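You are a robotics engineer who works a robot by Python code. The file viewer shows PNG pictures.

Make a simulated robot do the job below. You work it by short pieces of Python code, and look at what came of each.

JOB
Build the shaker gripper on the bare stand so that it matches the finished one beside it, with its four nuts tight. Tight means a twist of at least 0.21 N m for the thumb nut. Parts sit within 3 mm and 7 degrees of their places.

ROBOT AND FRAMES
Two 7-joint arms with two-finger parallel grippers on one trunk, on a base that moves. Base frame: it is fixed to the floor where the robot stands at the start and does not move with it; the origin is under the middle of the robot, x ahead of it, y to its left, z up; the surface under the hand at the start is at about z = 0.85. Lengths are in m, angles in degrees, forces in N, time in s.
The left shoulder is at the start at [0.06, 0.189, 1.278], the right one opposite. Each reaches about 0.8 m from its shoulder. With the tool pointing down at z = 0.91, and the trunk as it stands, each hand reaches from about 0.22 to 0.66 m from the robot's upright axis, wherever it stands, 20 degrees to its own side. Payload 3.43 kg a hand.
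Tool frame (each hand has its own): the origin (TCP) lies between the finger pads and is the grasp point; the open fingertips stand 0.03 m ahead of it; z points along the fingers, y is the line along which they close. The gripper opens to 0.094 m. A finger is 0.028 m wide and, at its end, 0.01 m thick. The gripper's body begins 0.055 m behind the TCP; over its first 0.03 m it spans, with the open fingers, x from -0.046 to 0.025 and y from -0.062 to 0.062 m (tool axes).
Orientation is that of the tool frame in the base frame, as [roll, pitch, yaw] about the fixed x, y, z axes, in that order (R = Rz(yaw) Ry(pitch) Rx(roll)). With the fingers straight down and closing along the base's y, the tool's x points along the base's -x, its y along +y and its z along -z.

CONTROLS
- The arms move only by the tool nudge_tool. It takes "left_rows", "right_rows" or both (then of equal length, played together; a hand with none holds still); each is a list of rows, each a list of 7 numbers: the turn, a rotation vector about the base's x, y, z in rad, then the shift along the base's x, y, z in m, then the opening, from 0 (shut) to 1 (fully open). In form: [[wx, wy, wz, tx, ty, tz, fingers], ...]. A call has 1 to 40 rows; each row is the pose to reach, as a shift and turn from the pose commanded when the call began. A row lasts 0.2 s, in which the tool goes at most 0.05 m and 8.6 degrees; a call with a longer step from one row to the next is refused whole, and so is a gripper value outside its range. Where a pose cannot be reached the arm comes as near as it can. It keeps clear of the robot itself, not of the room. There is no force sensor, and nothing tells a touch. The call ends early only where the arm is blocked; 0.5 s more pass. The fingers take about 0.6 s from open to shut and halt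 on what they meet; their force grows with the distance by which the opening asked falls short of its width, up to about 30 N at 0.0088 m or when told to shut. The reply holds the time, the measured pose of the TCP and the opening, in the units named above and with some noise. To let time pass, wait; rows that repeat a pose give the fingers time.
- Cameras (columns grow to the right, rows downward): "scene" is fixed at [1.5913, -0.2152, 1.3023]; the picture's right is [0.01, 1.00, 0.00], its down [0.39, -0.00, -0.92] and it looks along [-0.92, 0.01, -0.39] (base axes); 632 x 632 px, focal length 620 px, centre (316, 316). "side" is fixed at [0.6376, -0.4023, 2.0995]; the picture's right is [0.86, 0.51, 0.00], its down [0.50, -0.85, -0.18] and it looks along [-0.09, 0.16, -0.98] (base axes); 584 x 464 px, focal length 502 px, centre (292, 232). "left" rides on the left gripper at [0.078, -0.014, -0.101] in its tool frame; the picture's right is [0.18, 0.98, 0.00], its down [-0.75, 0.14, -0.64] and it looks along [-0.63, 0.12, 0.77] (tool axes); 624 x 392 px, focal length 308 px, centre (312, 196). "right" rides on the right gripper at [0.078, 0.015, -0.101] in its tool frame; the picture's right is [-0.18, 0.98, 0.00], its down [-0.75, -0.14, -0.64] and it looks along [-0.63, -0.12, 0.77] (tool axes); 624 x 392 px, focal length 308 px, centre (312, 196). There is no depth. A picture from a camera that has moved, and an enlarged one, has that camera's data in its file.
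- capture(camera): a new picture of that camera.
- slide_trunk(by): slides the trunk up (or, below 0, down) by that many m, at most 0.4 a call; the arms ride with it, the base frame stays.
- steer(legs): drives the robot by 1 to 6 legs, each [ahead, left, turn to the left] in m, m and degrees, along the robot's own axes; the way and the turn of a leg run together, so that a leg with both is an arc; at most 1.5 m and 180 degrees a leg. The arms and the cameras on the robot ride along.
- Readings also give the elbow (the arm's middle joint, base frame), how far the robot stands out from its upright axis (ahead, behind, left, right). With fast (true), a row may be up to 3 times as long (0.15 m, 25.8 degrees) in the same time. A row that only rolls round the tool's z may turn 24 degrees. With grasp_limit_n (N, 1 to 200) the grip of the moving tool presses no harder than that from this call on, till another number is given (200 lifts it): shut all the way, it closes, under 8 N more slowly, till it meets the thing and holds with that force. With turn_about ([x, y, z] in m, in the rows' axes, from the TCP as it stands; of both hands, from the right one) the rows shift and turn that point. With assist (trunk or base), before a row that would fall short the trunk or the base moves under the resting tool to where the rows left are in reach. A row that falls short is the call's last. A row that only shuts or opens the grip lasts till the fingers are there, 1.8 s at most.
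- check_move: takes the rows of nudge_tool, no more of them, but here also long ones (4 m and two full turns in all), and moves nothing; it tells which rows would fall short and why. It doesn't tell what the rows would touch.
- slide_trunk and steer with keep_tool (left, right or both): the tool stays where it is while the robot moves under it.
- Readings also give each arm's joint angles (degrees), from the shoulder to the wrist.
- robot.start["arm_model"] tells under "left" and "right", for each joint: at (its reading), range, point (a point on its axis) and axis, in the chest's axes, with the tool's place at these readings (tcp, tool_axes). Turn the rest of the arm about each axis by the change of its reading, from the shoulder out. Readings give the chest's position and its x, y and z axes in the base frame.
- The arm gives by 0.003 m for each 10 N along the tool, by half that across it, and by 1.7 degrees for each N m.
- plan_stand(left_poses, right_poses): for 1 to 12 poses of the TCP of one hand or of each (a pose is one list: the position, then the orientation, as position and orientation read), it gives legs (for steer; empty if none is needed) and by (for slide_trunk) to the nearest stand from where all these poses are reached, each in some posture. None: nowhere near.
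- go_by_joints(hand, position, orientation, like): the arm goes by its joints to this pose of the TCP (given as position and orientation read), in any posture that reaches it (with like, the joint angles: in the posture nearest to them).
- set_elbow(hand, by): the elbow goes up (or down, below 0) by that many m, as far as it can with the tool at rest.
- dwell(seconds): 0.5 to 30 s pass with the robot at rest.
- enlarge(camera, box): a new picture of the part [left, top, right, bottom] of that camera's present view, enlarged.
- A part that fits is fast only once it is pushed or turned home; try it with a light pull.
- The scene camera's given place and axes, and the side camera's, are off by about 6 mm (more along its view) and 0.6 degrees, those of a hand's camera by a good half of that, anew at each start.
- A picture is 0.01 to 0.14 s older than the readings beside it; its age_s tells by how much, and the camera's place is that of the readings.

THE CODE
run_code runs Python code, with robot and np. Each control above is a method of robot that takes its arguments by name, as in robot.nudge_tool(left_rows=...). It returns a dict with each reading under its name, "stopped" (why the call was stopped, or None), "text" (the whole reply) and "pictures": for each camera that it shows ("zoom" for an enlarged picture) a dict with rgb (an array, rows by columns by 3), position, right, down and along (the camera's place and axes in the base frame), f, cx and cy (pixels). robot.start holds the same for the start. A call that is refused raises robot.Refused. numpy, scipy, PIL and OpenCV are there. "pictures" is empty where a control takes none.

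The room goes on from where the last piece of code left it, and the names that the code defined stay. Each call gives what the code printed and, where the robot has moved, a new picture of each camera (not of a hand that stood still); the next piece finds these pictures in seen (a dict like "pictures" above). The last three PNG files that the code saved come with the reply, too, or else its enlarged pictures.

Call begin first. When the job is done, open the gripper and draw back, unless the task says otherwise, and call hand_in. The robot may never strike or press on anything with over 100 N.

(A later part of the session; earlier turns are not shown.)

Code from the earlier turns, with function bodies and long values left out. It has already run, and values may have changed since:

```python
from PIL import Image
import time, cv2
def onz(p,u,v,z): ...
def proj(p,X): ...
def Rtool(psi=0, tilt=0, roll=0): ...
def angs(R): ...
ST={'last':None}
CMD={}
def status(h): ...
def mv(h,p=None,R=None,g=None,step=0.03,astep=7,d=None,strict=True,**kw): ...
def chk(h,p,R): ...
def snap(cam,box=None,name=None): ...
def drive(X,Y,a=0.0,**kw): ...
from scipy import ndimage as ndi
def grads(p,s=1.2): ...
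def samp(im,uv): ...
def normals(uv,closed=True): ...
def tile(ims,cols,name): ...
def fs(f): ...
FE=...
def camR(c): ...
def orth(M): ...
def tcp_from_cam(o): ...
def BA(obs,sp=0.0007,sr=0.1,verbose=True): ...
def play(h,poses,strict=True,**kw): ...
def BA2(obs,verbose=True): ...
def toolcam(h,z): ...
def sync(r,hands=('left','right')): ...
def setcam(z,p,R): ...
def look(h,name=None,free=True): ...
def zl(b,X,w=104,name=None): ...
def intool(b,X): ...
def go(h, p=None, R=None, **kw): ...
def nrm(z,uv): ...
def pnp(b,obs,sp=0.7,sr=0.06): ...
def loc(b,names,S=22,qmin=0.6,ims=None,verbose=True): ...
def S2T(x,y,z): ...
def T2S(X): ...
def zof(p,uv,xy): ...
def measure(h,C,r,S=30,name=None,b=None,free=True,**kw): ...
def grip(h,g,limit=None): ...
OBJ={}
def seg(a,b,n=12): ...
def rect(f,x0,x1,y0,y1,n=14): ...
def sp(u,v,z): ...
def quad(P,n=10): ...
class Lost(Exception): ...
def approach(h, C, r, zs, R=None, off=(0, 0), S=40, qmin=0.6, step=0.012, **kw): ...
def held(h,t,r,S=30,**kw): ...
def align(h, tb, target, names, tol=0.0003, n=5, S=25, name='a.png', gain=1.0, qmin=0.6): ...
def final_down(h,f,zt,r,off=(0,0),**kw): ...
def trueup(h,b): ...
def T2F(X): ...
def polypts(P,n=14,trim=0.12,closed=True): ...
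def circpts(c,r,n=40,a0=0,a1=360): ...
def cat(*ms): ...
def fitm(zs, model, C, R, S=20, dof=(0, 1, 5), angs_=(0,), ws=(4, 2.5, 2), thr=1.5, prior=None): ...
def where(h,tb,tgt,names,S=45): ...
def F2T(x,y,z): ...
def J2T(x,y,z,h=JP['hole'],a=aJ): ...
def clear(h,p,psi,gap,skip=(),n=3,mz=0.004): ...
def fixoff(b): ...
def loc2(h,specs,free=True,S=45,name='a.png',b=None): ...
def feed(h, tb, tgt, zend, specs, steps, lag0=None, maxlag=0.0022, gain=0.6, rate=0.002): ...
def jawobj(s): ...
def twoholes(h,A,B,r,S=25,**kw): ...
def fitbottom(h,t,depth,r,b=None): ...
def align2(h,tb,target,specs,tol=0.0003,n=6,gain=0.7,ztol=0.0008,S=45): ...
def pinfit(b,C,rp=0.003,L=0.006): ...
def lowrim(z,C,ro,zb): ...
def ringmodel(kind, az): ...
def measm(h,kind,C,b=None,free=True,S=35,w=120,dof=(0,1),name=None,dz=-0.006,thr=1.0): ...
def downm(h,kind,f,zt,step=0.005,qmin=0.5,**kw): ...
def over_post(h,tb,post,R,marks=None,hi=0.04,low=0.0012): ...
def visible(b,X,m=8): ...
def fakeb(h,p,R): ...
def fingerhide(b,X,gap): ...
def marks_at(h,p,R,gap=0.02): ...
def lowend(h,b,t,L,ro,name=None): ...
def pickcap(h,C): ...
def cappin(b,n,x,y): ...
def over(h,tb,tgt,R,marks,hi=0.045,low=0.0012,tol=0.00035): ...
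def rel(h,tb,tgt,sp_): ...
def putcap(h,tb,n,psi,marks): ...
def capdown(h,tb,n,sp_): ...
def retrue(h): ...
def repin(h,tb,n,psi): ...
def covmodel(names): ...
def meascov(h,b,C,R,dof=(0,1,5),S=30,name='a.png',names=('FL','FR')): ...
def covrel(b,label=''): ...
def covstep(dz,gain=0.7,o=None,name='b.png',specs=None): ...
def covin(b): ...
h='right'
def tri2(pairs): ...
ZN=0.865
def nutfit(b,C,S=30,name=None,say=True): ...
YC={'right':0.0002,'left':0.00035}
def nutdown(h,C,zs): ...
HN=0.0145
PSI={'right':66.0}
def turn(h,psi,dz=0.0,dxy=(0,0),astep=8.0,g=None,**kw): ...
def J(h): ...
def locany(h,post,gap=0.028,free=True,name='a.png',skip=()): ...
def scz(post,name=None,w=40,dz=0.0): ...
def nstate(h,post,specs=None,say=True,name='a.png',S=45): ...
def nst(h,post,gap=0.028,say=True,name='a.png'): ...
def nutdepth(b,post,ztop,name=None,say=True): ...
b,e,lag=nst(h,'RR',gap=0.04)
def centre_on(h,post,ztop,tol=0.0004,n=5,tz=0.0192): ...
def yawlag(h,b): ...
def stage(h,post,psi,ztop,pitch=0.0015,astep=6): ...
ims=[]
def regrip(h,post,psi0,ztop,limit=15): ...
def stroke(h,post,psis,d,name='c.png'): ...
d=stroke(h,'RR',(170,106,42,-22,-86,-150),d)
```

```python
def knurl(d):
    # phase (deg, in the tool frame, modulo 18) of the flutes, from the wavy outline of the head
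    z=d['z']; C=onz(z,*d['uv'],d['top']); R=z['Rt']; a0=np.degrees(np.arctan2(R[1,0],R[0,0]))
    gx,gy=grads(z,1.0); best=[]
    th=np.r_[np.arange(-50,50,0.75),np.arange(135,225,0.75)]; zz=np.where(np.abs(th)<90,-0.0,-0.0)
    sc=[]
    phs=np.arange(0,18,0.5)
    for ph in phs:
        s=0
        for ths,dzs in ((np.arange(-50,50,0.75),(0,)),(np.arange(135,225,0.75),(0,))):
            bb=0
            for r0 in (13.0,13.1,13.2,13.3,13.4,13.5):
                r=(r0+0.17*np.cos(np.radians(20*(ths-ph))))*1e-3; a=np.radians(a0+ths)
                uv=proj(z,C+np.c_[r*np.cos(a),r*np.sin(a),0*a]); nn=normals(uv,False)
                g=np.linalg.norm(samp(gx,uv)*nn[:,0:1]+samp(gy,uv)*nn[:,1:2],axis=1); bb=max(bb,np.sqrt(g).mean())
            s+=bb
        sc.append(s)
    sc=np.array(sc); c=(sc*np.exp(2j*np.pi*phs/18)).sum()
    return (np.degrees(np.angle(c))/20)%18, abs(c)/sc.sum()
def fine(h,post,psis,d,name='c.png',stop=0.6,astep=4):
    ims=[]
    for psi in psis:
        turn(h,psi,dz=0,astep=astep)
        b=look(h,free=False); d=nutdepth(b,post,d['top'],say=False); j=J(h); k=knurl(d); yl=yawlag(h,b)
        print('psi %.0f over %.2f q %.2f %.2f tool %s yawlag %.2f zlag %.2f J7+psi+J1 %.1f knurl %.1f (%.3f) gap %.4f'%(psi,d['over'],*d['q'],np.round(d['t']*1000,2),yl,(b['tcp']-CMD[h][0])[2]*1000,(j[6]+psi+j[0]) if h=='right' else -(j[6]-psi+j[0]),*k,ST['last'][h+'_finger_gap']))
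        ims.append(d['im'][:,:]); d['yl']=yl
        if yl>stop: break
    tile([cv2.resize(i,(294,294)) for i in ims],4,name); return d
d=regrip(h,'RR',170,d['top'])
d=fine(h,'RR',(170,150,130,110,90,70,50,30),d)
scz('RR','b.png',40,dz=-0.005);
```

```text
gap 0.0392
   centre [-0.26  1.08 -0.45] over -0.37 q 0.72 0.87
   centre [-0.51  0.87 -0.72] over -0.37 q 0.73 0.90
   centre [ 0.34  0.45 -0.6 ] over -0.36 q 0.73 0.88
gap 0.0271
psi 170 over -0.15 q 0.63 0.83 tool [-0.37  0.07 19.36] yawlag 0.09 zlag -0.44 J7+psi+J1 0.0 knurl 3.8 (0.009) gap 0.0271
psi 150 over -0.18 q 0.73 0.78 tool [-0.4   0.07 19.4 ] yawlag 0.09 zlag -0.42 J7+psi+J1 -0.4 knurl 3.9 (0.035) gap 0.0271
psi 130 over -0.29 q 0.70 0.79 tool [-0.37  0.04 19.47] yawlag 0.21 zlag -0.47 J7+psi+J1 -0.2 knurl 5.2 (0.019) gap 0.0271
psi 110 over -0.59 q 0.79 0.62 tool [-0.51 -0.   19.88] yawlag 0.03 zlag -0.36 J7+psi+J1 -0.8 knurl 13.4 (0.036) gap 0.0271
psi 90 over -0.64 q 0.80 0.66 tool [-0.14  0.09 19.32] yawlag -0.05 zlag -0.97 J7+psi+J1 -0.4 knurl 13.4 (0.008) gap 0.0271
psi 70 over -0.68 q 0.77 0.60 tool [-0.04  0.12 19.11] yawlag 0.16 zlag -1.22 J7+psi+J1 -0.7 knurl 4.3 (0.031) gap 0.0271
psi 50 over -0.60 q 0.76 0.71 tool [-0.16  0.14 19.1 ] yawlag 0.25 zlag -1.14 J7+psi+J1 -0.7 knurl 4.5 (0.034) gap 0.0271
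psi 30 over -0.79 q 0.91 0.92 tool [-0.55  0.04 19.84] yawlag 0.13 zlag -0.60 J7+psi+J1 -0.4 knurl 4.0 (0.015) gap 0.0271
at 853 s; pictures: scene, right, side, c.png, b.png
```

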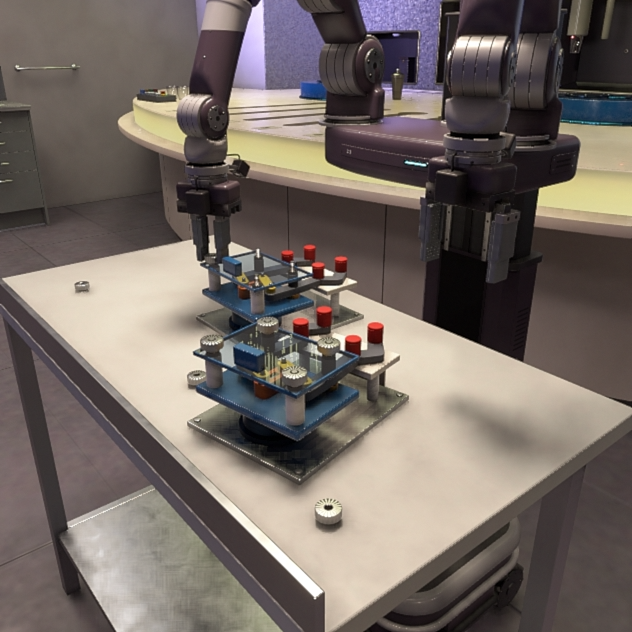

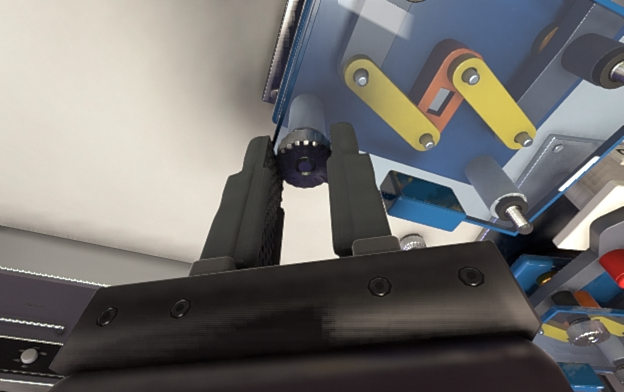

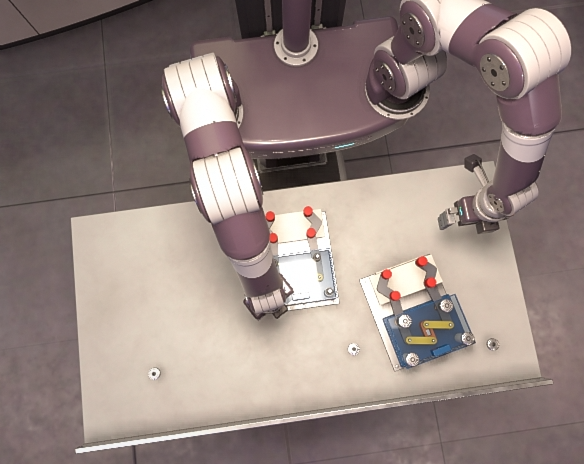

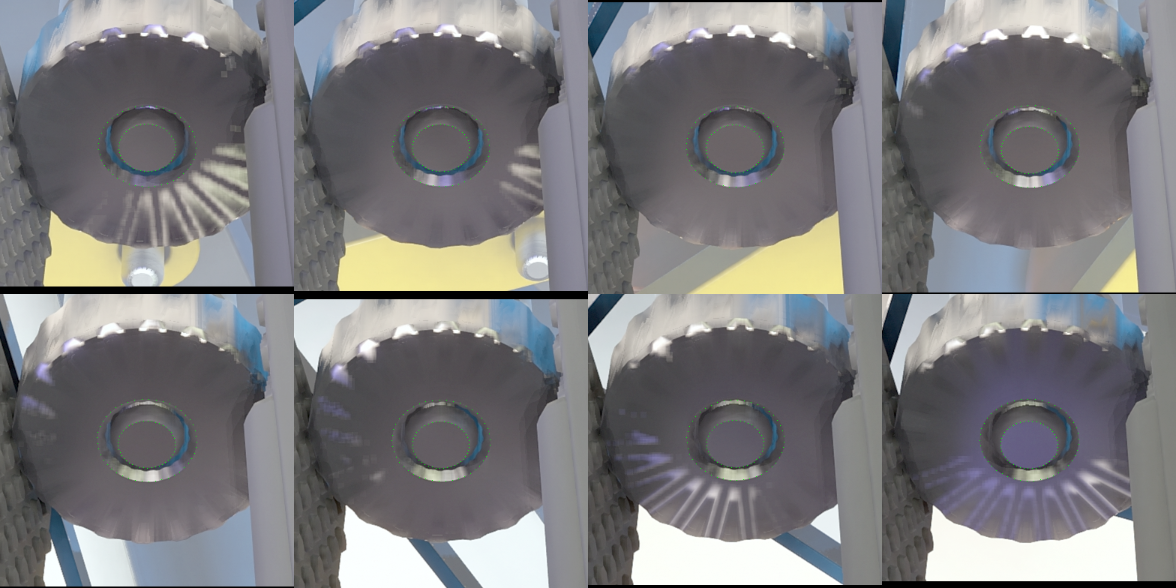

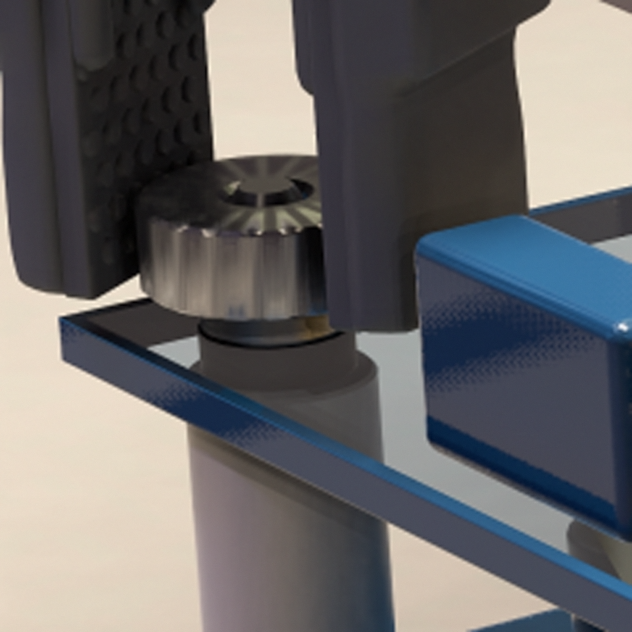

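```python
mv(h,d=(0,0,-0.0005))
d=fine(h,'RR',(15,0,-15,-30,-45,-60,-75,-90),d)
scz('RR','b.png',40,dz=-0.005);
```

```text
psi 15 over -0.83 q 0.92 0.97 tool [-0.48  0.08 19.69] yawlag -0.06 zlag -0.28 J7+psi+J1 0.2 knurl 4.9 (0.020) gap 0.0271
psi 0 over -0.88 q 0.92 0.97 tool [ 0.06  0.19 18.89] yawlag 0.25 zlag -1.13 J7+psi+J1 0.0 knurl 4.8 (0.119) gap 0.0271
psi -15 over -0.94 q 1.00 1.00 tool [-0.09  0.16 19.42] yawlag 0.40 zlag -0.66 J7+psi+J1 -0.6 knurl 6.0 (0.100) gap 0.0271
psi -30 over -0.95 q 1.00 1.00 tool [ 1.68  0.25 18.89] yawlag 0.26 zlag -1.20 J7+psi+J1 -0.3 knurl 14.1 (0.120) gap 0.0269
psi -45 over -1.00 q 1.00 1.00 tool [ 1.29  0.18 19.19] yawlag 0.19 zlag -0.96 J7+psi+J1 0.1 knurl 16.1 (0.113) gap 0.0265
psi -60 over -1.04 q 1.00 1.00 tool [ 0.67  0.07 19.96] yawlag 0.39 zlag -0.22 J7+psi+J1 0.1 knurl 15.7 (0.015) gap 0.0265
psi -75 over -1.07 q 1.00 1.00 tool [ 0.4  -0.01 20.31] yawlag 0.45 zlag 0.09 J7+psi+J1 0.2 knurl 8.3 (0.021) gap 0.0265
psi -90 over -1.13 q 1.00 1.00 tool [ 0.78  0.02 19.91] yawlag 0.42 zlag -0.36 J7+psi+J1 0.4 knurl 17.9 (0.014) gap 0.0265
at 863 s; pictures: scene, right, side, c.png, b.png
```

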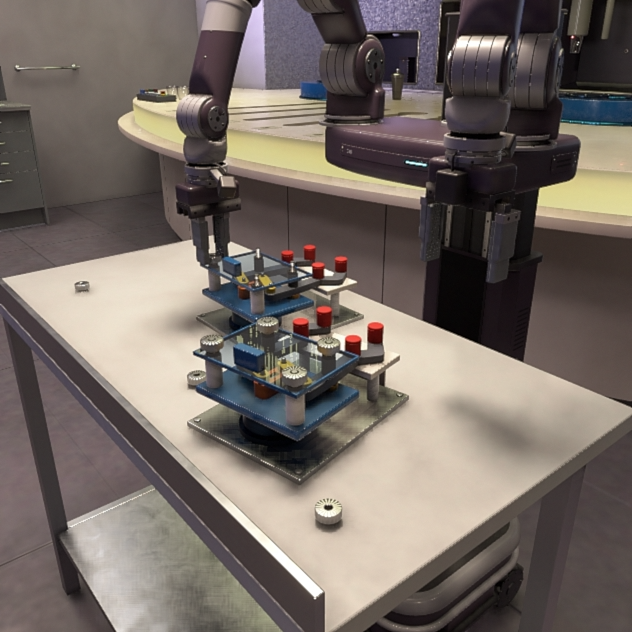

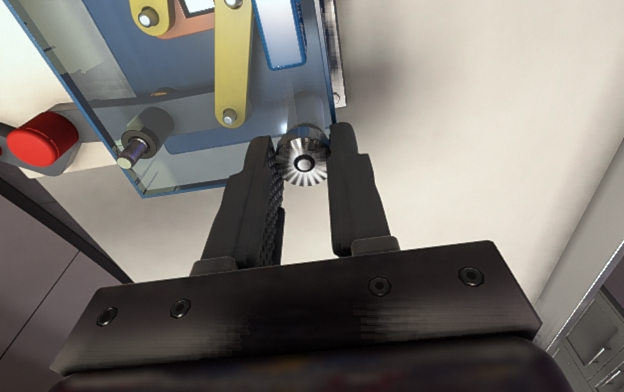

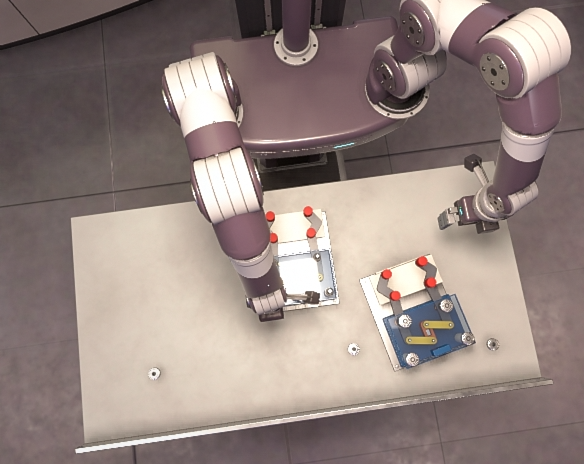

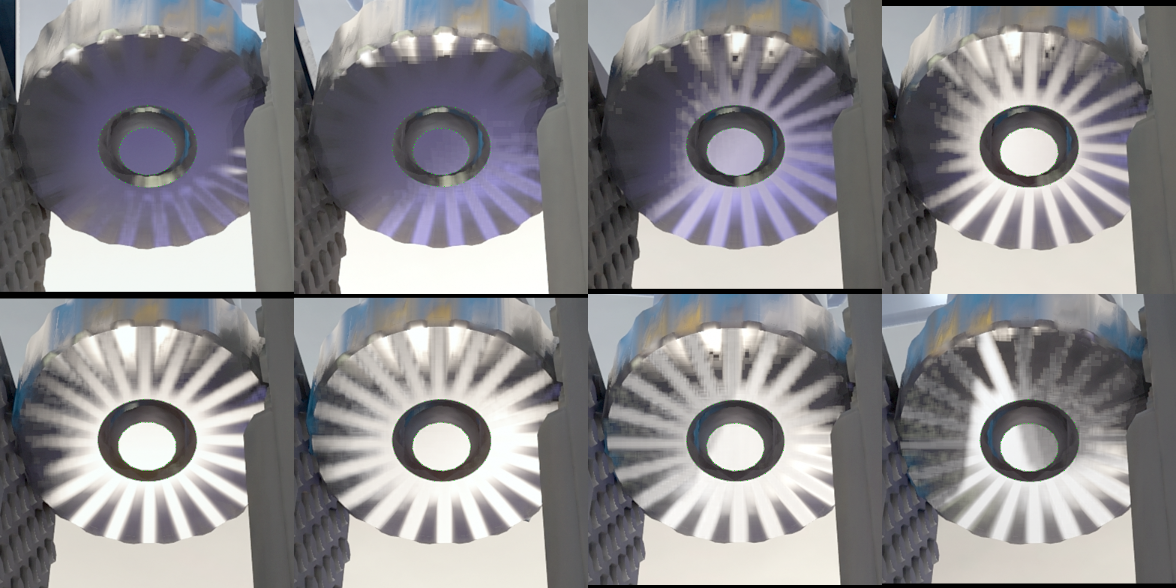

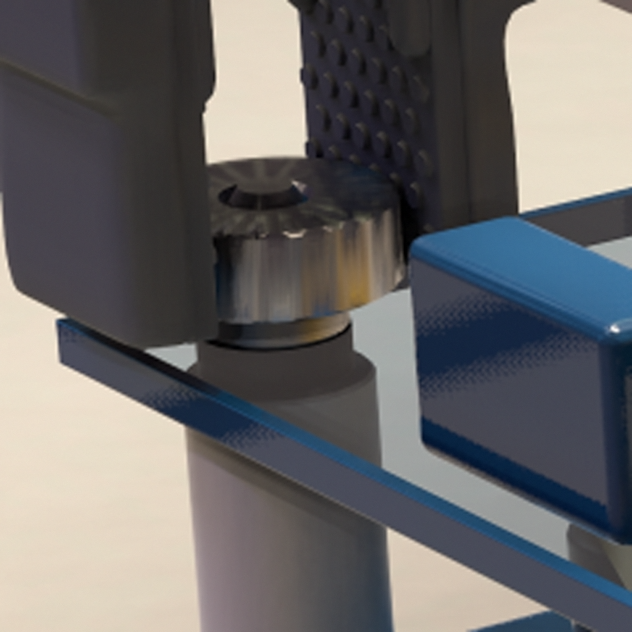

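```python
def stripes(d):
    z=d['z']; C=onz(z,*d['uv'],d['top']); R=z['Rt']; a0=np.degrees(np.arctan2(R[1,0],R[0,0]))
    th=np.r_[np.arange(-54,54,0.5),np.arange(126,234,0.5)]; a=np.radians(a0+th); im=z['rgb'].astype(np.float32).mean(2,keepdims=True); c=0
    for r in (0.0105,0.0115,0.0123):
        v=samp(im,proj(z,C+np.c_[r*np.cos(a),r*np.sin(a),0*a]))[:,0]; v=v-ndi.uniform_filter1d(v,36)
        c+=(v*np.exp(2j*np.pi*th/18)).mean()
    return (np.degrees(np.angle(c))/20)%18, abs(c)/3
knurl=stripes
grip(h,0.0,limit=200)
d=fine(h,'RR',(-90,-100,-110,-120,-130,-140,-150),d,stop=1.0,astep=3)
scz('RR','b.png',40,dz=-0.005);
```

```text
gap 0.0262
psi -90 over -1.14 q 1.00 1.00 tool [ 0.78  0.03 19.91] yawlag 0.34 zlag -0.37 J7+psi+J1 0.4 knurl 8.9 (25.076) gap 0.0262
psi -100 over -1.20 q 1.00 0.97 tool [ 0.43 -0.05 20.47] yawlag 0.55 zlag 0.13 J7+psi+J1 0.4 knurl 8.9 (18.596) gap 0.0262
psi -110 over -1.20 q 1.00 0.97 tool [ 0.96  0.07 19.66] yawlag 0.60 zlag -0.68 J7+psi+J1 -0.0 knurl 8.8 (14.168) gap 0.0262
psi -120 over -1.21 q 1.00 0.91 tool [ 0.42 -0.05 20.46] yawlag 0.64 zlag 0.11 J7+psi+J1 -0.2 knurl 8.7 (9.909) gap 0.0262
psi -130 over -1.18 q 0.83 0.82 tool [ 1.53  0.2  18.75] yawlag 0.44 zlag -1.56 J7+psi+J1 0.0 knurl 8.3 (7.156) gap 0.0262
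psi -140 over -1.08 q 0.68 0.90 tool [ 1.07  0.11 19.39] yawlag 0.58 zlag -0.83 J7+psi+J1 -0.2 knurl 9.3 (7.409) gap 0.0262
psi -150 over -1.27 q 0.68 0.86 tool [ 1.32  0.12 19.17] yawlag 0.71 zlag -1.23 J7+psi+J1 -0.5 knurl 9.8 (8.009) gap 0.0262
at 872 s; pictures: scene, right, side, c.png, b.png
```

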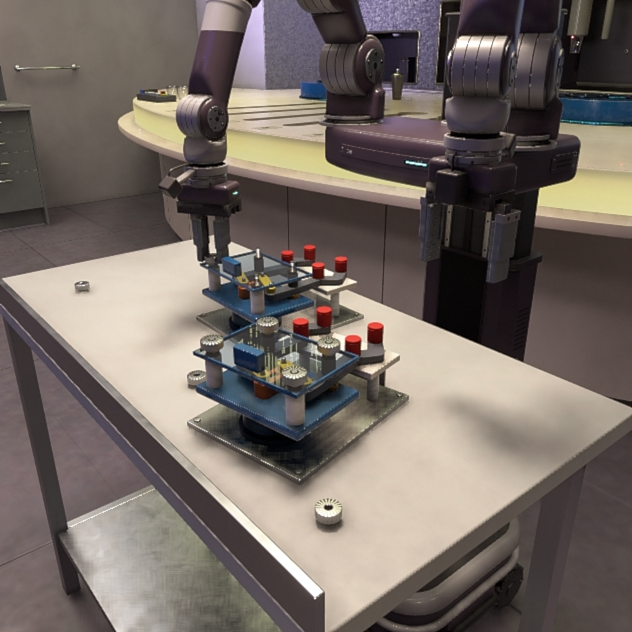

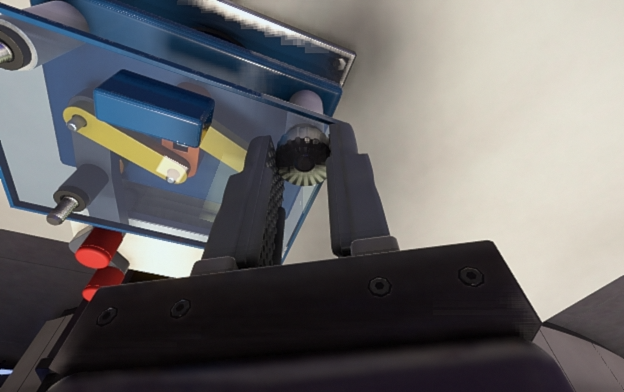

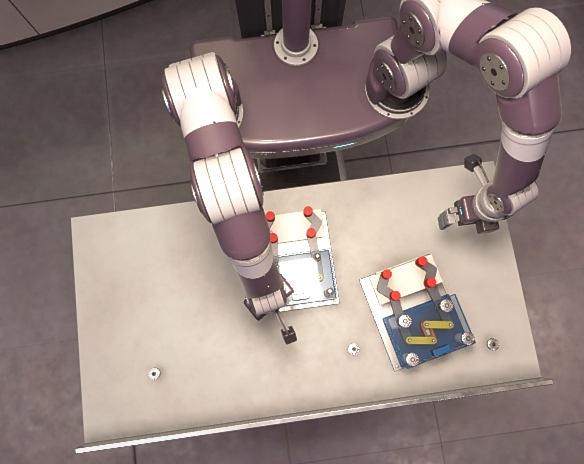

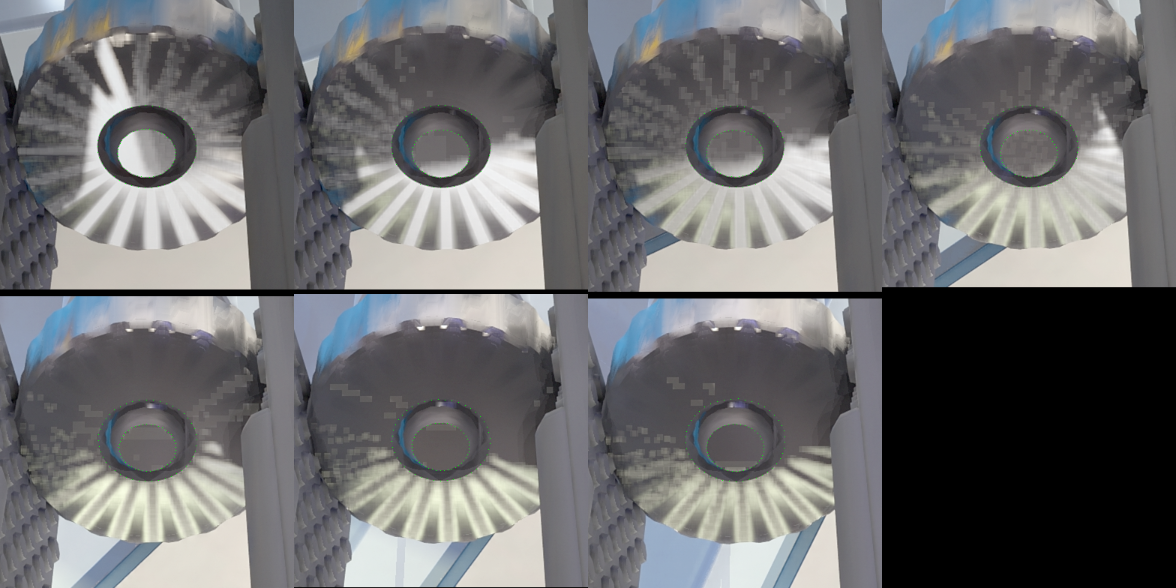

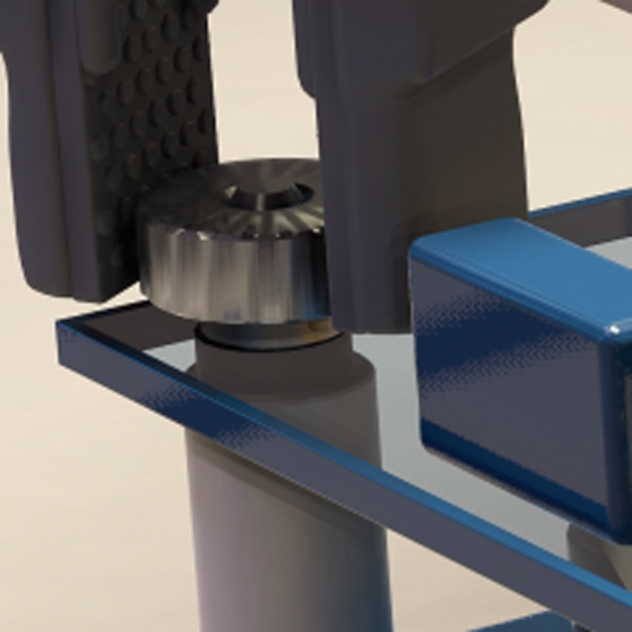

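```python
def yawm(h,n=3):
    v=[]
    for i in range(n):
        b=look(h,free=False); v.append(yawlag(h,b))
    return np.mean(v),b
def imgshift(a,b2,mask=None):
    pass
b,e,lag=nstate(h,'RR',[('FL',None),('RL',None)]); y1=yawlag(h,b); A0=b
print(yawm(h)[0],y1,J(h))
grip(h,0.41,limit=200)
b,e,lag=nstate(h,'RR',[('FL',None),('RL',None)]); y2=yawlag(h,b)
print(yawm(h)[0],y2,J(h)); print('spring-back',y1-y2,'-> N m',(y1-y2)/1.7)
d=nutdepth(b,'RR',d['top'],name='c.png'); print(stripes(d))
snap('scene',[190,215,330,355],'b.png');
```

```text
bottom-tip [ -1.13  -0.75 -15.55] true-cmd [-0.33  1.35 -0.99] ang [-149.29    0.54   -0.12] J7 159.3 ['FL']
0.7094717801641082 0.7140063577132594 [ -9.8  30.4  36.4  90.   -0.2  23.7 159.3]
gap 0.0381
bottom-tip [  0.32  -0.79 -14.85] true-cmd [ 0.85  1.32 -0.3 ] ang [-149.99    0.14    0.1 ] J7 160.1 ['FL']
0.00792891198398138 0.009396038953070729 [ -9.8  30.1  36.5  90.2  -0.3  23.2 160.1]
spring-back 0.7046103187601886 -> N m 0.4144766580942286
nut top - tip -1.28 q 0.64 0.93 r 5.20 2.96 tool [ 0.39 -0.52 20.12]
(np.float64(10.485421087827326), np.float64(5.361868330520189))
at 873 s; pictures: scene, right, side, a.png, c.png, b.png
```

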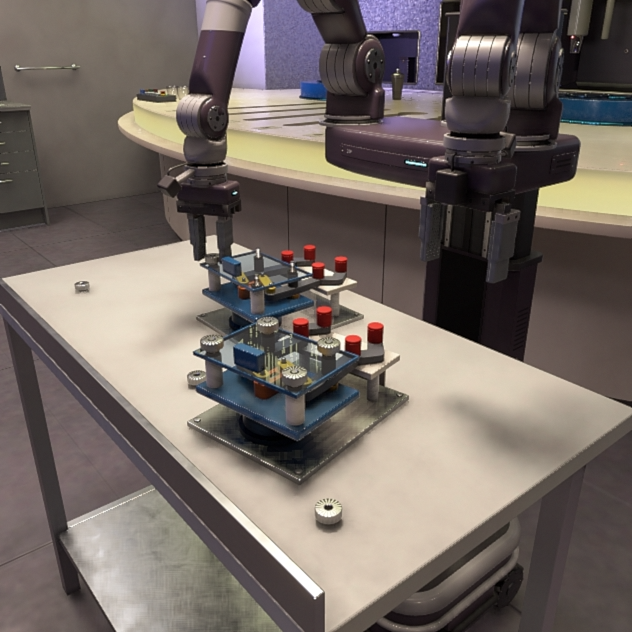

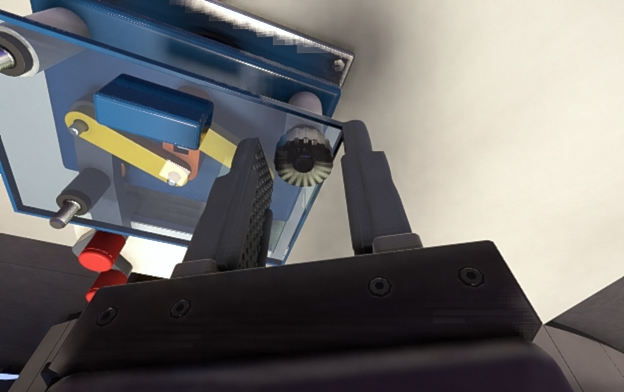

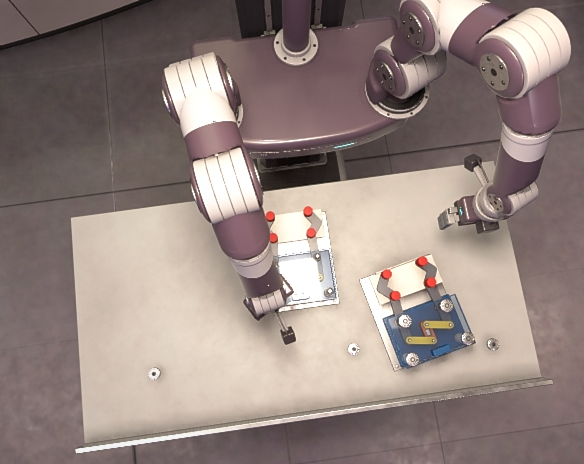

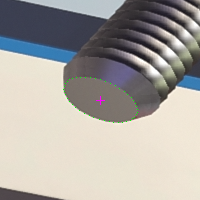

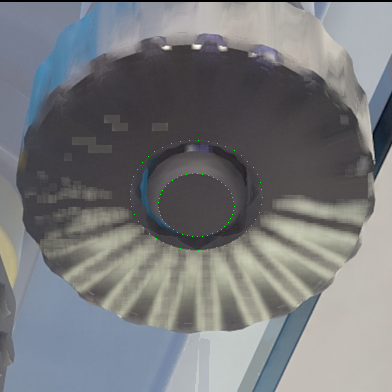

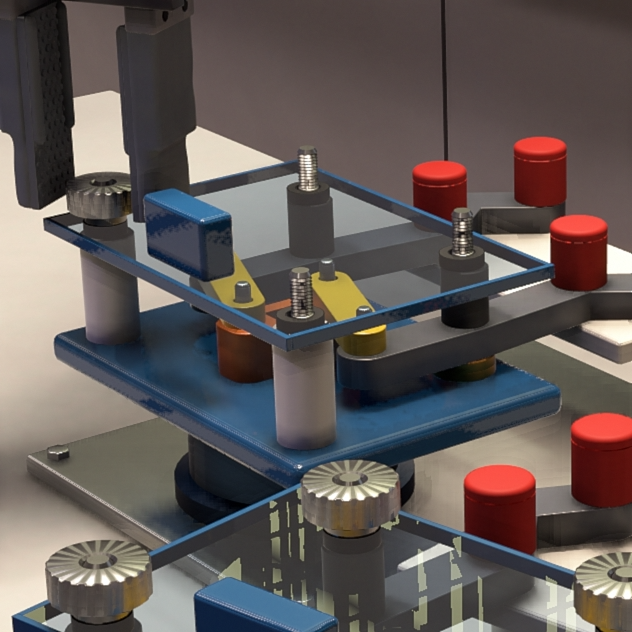

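```python
mv(h,d=(0,0,0.03),step=0.006); mv(h,d=(0,0,0.03),step=0.015)
OBJ['nutRR']=([FE['RR'][0][:2]],0.014,0.974)
grip(h,0.5)
turn(h,0,astep=8)
drive(0.275,0.20); retrue('right')
N4=np.array([0.7825,-0.0912,ZN])
print(chk(h,np.r_[N4[:2],1.03],Rtool(0)),chk(h,np.r_[N4[:2],0.884],Rtool(0)))
print(clear(h,np.r_[N4[:2],0.884],0,0.047,skip=('nut4',)))
go(h,np.r_[N4[:2],1.04],Rtool(0))
go(h,np.r_[N4[:2],0.95],step=0.015)
b=look(h); f=nutfit(b,N4,S=60,name='a.png')
```

```text
gap 0.0475
base [0.2809 0.2003 0.4   ]
every row is in reach every row is in reach
[(113.5, 'lip', 'fin+'), (113.5, 'lip', 'fin-'), (114.5, 'lip', 'tip+')]
nut C [783.11 -94.68 865.  ] r 5.17 q 1.00 rms 0.15 tool [-1.01 -4.71 84.33] by r [-1.54 -4.86 85.54]
at 886 s; pictures: scene, right, left, side, a.png
```

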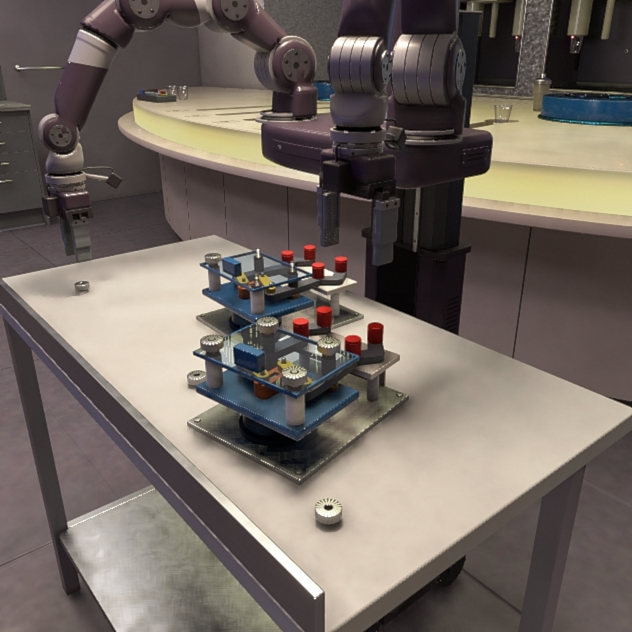

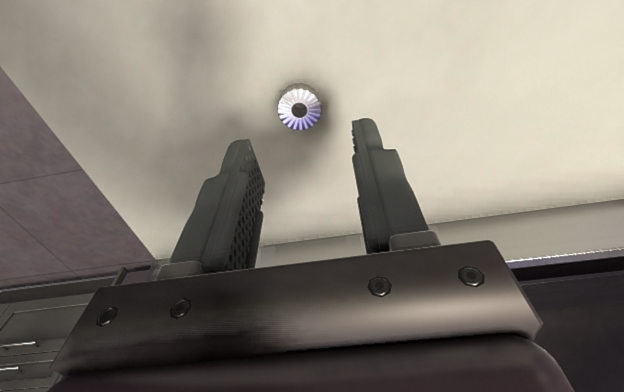

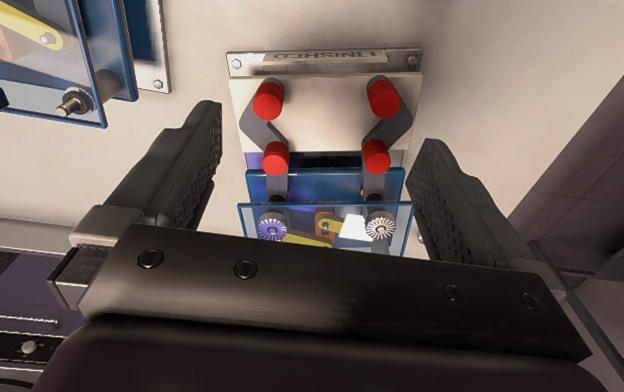

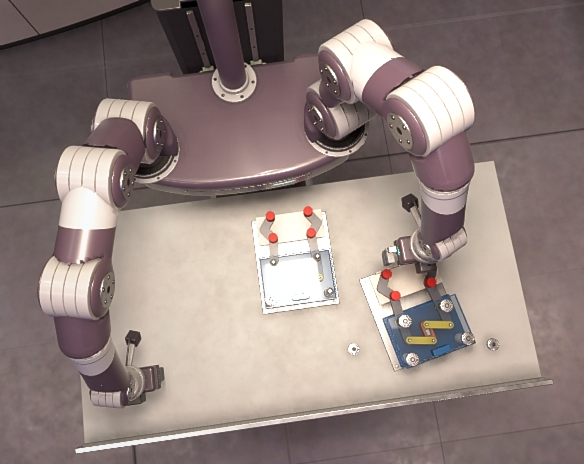

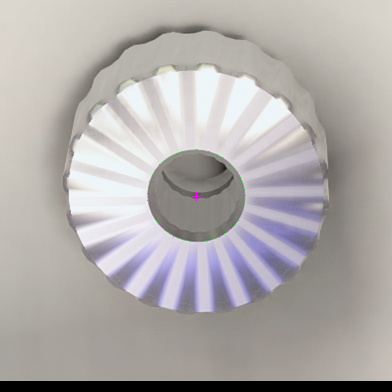

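```python
f=nutdown(h,f['C'],[0.925,0.905,0.892,0.884]); status(h)
```

```text
nut C [783.11 -94.68 865.  ] r 5.17 q 1.00 rms 0.15 tool [-1.02 -4.7  84.33] by r [-1.53 -4.85 85.5 ]
nut C [782.58 -94.13 865.  ] r 5.15 q 1.00 rms 0.16 tool [ 0.98  1.65 60.58] by r [ 0.06  1.45 62.46]
nut C [783.13 -93.75 865.  ] r 5.18 q 1.00 rms 0.15 tool [-0.77 -0.11 40.11] by r [-1.12 -0.19 40.72]
nut C [783.12 -94.15 865.  ] r 5.19 q 0.94 rms 0.21 tool [ 0.24  0.14 27.01] by r [ 0.08  0.11 27.26]
nut C [783.53 -94.05 865.  ] r 5.18 q 0.97 rms 0.19 tool [-1.29  0.54 19.16] by r [-1.66  0.46 19.72]
right t 890.7 pos [ 0.7813 -0.0957  0.8846] ang [0.2 0.1 0.1] gap 0.0475 err mm [-1.7 -0.7  0.6] J [13.9, 59.3, 29.1, 64.4, 0.4, 27.0, -14.2]
at 891 s; pictures: scene, right, side, a.png
```

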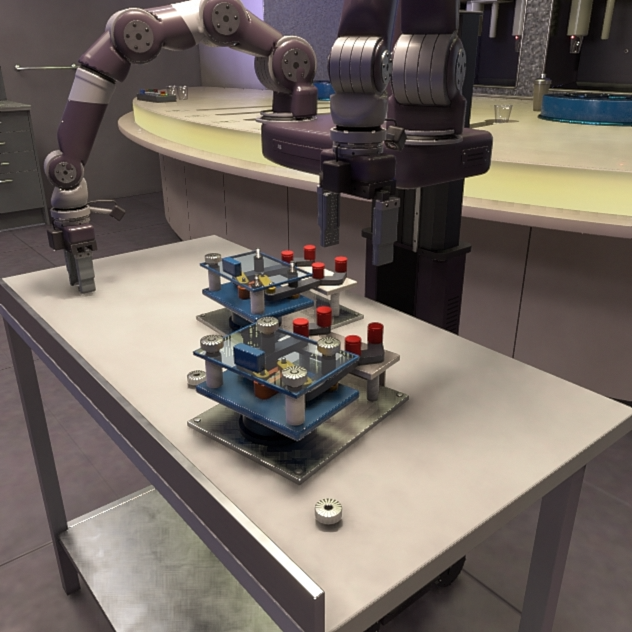

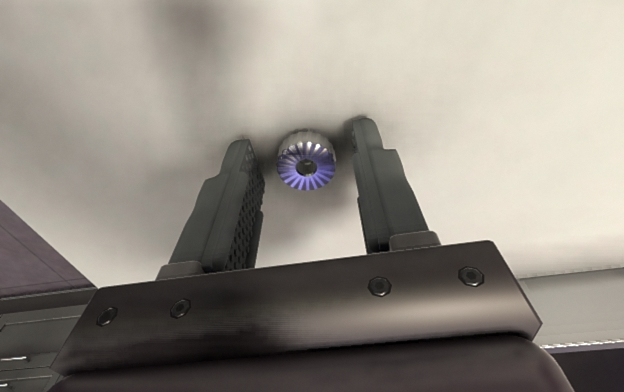

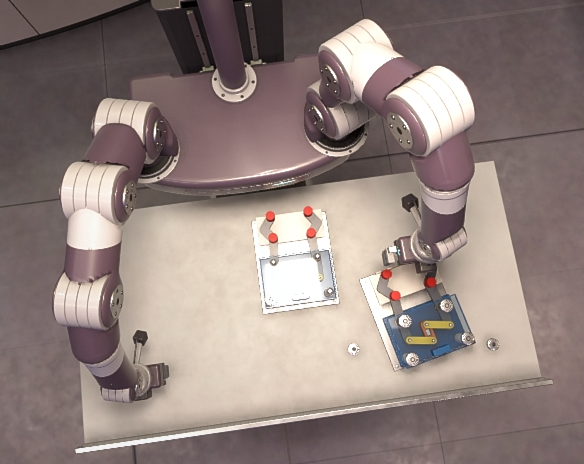

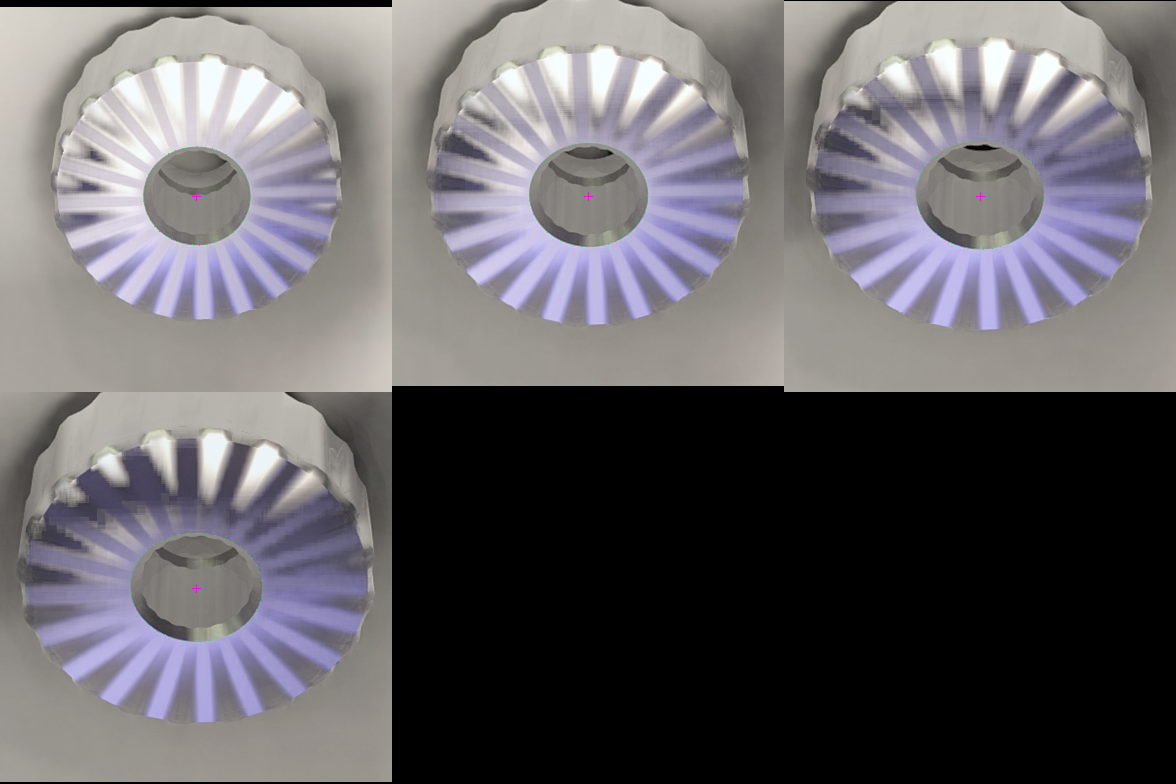

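```python
def nuttrim(h,f,n=4,tol=0.0004):
    for i in range(n):
        er=np.array([f['t'][0]-0.0001,f['t'][1]-YC[h],0])
        if abs(er[0])<tol and abs(er[1])<2*tol: break
        mv(h,d=0.7*(f['b']['Rt']@er),step=0.002); f=nutfit(look(h),f['C'])
        if not f['ok']: raise Lost('nut')
    return f
def nutgrab(h,f):
    grip(h,0.34,limit=12); grip(h,0.0,limit=12); grip(h,0.0,limit=20)
    b=look(h); f=nutfit(b,f['C']); t=f['t'].copy(); i0=f['im']
    mv(h,d=(0,0,0.02),step=0.006)
    b=look(h); f=nutfit(b,b['tcp']+b['Rt']@t); tile([i0,f['im']],2,'a.png')
    return f['t'].copy(),f
f=nuttrim(h,f)
tN,f=nutgrab(h,f); tb=tN+[0,0,HN]; print(tN)
```

```text
nut C [783.03 -94.08 865.  ] r 5.19 q 1.00 rms 0.17 tool [ 0.32 -0.16 19.48] by r [ 0.04 -0.23 19.91]
gap 0.0317
gap 0.027
gap 0.0264
nut C [783.3 -94.1 865. ] r 5.20 q 1.00 rms 0.19 tool [ 0.34  0.06 19.23] by r [ 0.28  0.05 19.32]
nut C [783.04 -94.14 885.02] r 5.18 q 0.99 rms 0.23 tool [ 0.33  0.05 19.23] by r [ 0.02 -0.02 19.7 ]
[0.0003 0.0001 0.0192]
at 896 s; pictures: scene, right, side, a.png
```

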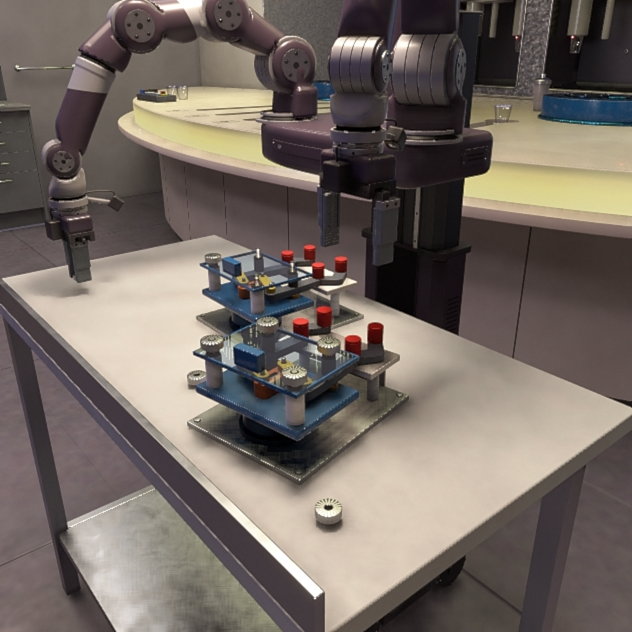

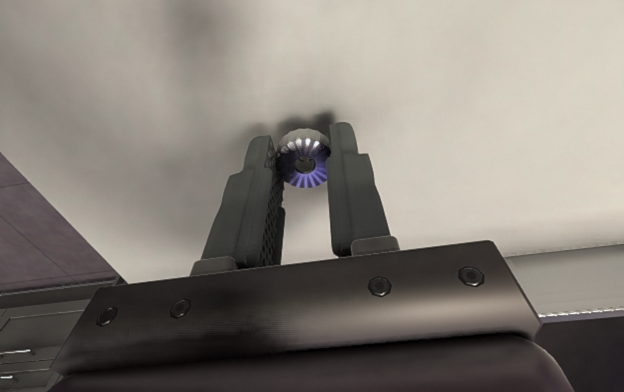

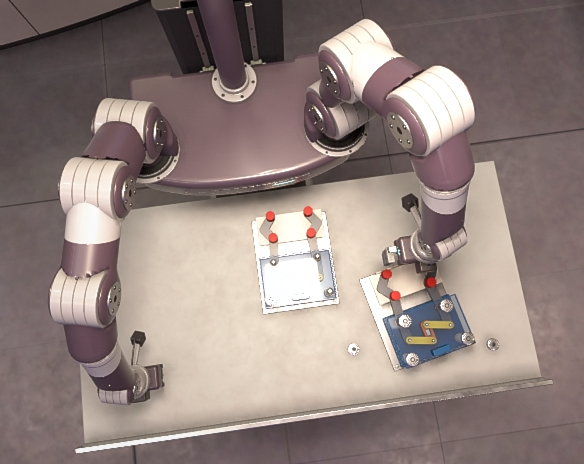

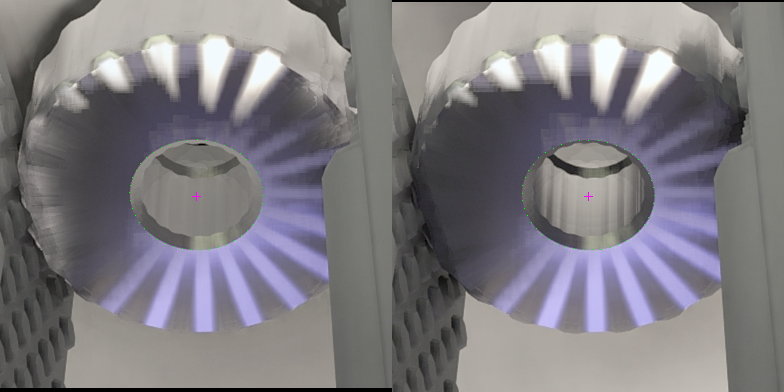

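```python
OBJ.pop('nut4',None)
mv(h,d=(0,0,0.145),step=0.015)
go(h,np.array([0.68,0.0,1.05]),Rtool(0))
drive(0.19,0.35); retrue('right')
P=FE['FL'][0]
for psi in range(170,-160,-20):
    R=Rtool(psi); print(psi,[n for n in marks_at(h,P-R@tb,R,0.028) if n!='FL'],[n for n in marks_at(h,P-R@tb-[0,0,0.012],R,0.028) if n!='FL'])
print(clear(h,P-Rtool(0)@tb-[0,0,0.016],90,0.04,skip=('FL','cover','blkFL')))
```

```text
base [ 0.1876  0.3541 -0.2   ]
170 ['FR'] ['FR']
150 ['RL'] ['RL']
130 ['RL'] ['RL']
110 ['RL'] ['RL']
90 ['RL'] ['RL']
70 [] []
50 [] []
30 ['FR', 'RR'] ['FR', 'RR']
10 ['FR', 'RR'] ['FR', 'RR']
-10 ['FR'] ['FR']
-30 ['RL'] ['RL']
-50 ['RL'] ['RL']
-70 ['RL'] ['RL']
-90 ['RL'] ['RL']
-110 ['RL', 'RR'] ['RL', 'RR']
-130 ['FR', 'RR'] ['RR']
-150 ['FR'] ['FR']
[(44.6, 'tab', 'fin-'), (46.7, 'RL', 'tip-'), (49.6, 'tab', 'tip-')]
at 902 s; pictures: scene, right, left, side
```

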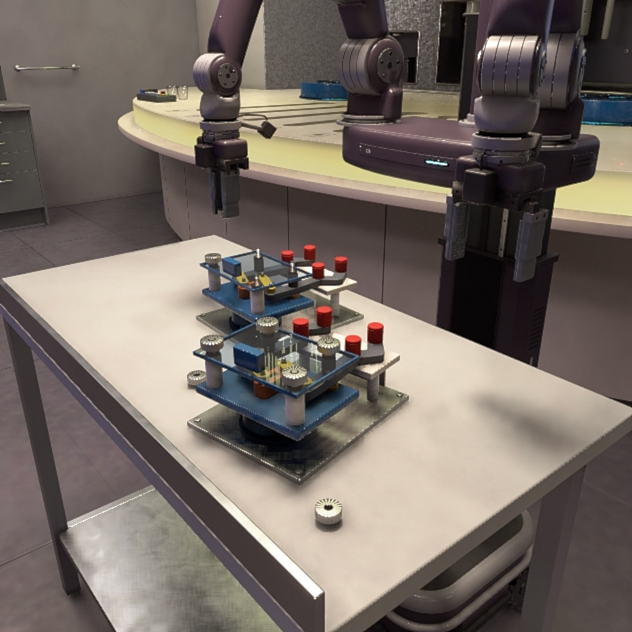

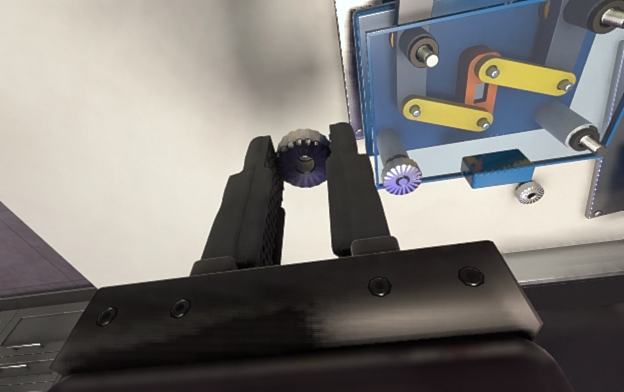

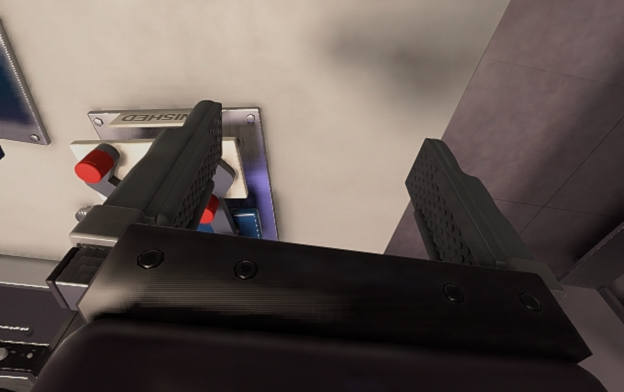

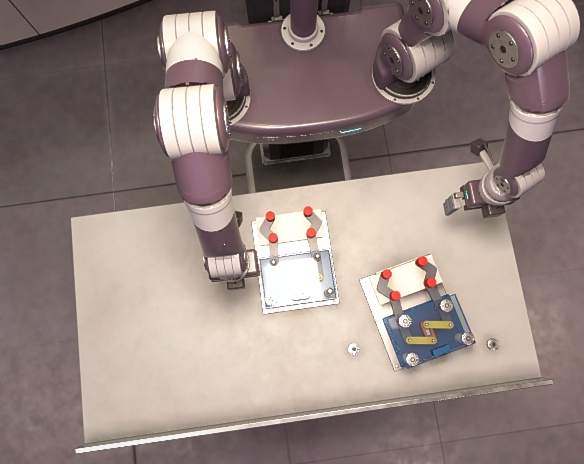

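```python
R=Rtool(20); PSI[h]=20.0
go(h,P+[0,0,0.042]-R@tb,R,step=0.015)
b=loc2(h,[('FL',None),('FR',None),('RR',None)],name='b.png'); trueup(h,b)
e=b['tcp']+b['Rt']@tb-P; print(np.round(e*1000,2)); status(h)
SP=[('FR',None),('RR',None)]
mv(h,d=(-e[0],-e[1],0.008-e[2]),step=0.007)
b=align2(h,tb,P+[0,0,0.0018],SP,tol=0.0004)
scz('FL','c.png',50);
```

```text
loc2 ['FL', 'FR', 'RR'] [ 0.8  -0.26 -0.32  0.03  0.05 -0.04] 0.26 [ 1.   -2.11 40.7 ]
right t 905.5 pos [0.5705 0.3231 1.048 ] ang [19.9  0.1 -0.2] gap 0.0264 err mm [-1.7 -0.5  0.2] J [-26.9, 19.7, 35.1, 97.7, -0.5, 27.5, 7.4]
loc2 ['FR', 'RR'] [-0.11 -0.04 -0.1   0.   -0.   -0.01] 0.02   err [ 0.24  0.28 -6.21] ang [19.88  0.05 -0.23]
loc2 ['FR', 'RR'] [-0.02  0.07 -0.41  0.01  0.01  0.01] 0.02   err [ 0.57 -0.13  0.4 ] ang [19.89 -0.03 -0.25]
loc2 ['FR', 'RR'] [ 0.07  0.04 -0.14  0.    0.   -0.  ] 0.01   err [ 0.55 -0.17  0.33] ang [19.88  0.   -0.26]
loc2 ['FR', 'RR'] [ 0.19  0.08 -0.13  0.   -0.   -0.  ] 0.01   err [ 0.33 -0.23  0.25] ang [19.87  0.01 -0.26]
loc2 ['FR', 'RR'] [ 0.57 -0.38 -0.99  0.01  0.01 -0.02] 0.06   err [-1.22  0.62  1.46] ang [19.91  0.09 -0.24]
loc2 ['FR', 'RR'] [-0.39  0.75  0.29  0.    0.01  0.04] 0.1   err [ 0.92 -0.73 -0.66] ang [19.86 -0.03 -0.28]
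at 909 s; pictures: scene, right, side, b.png, a.png, c.png
```

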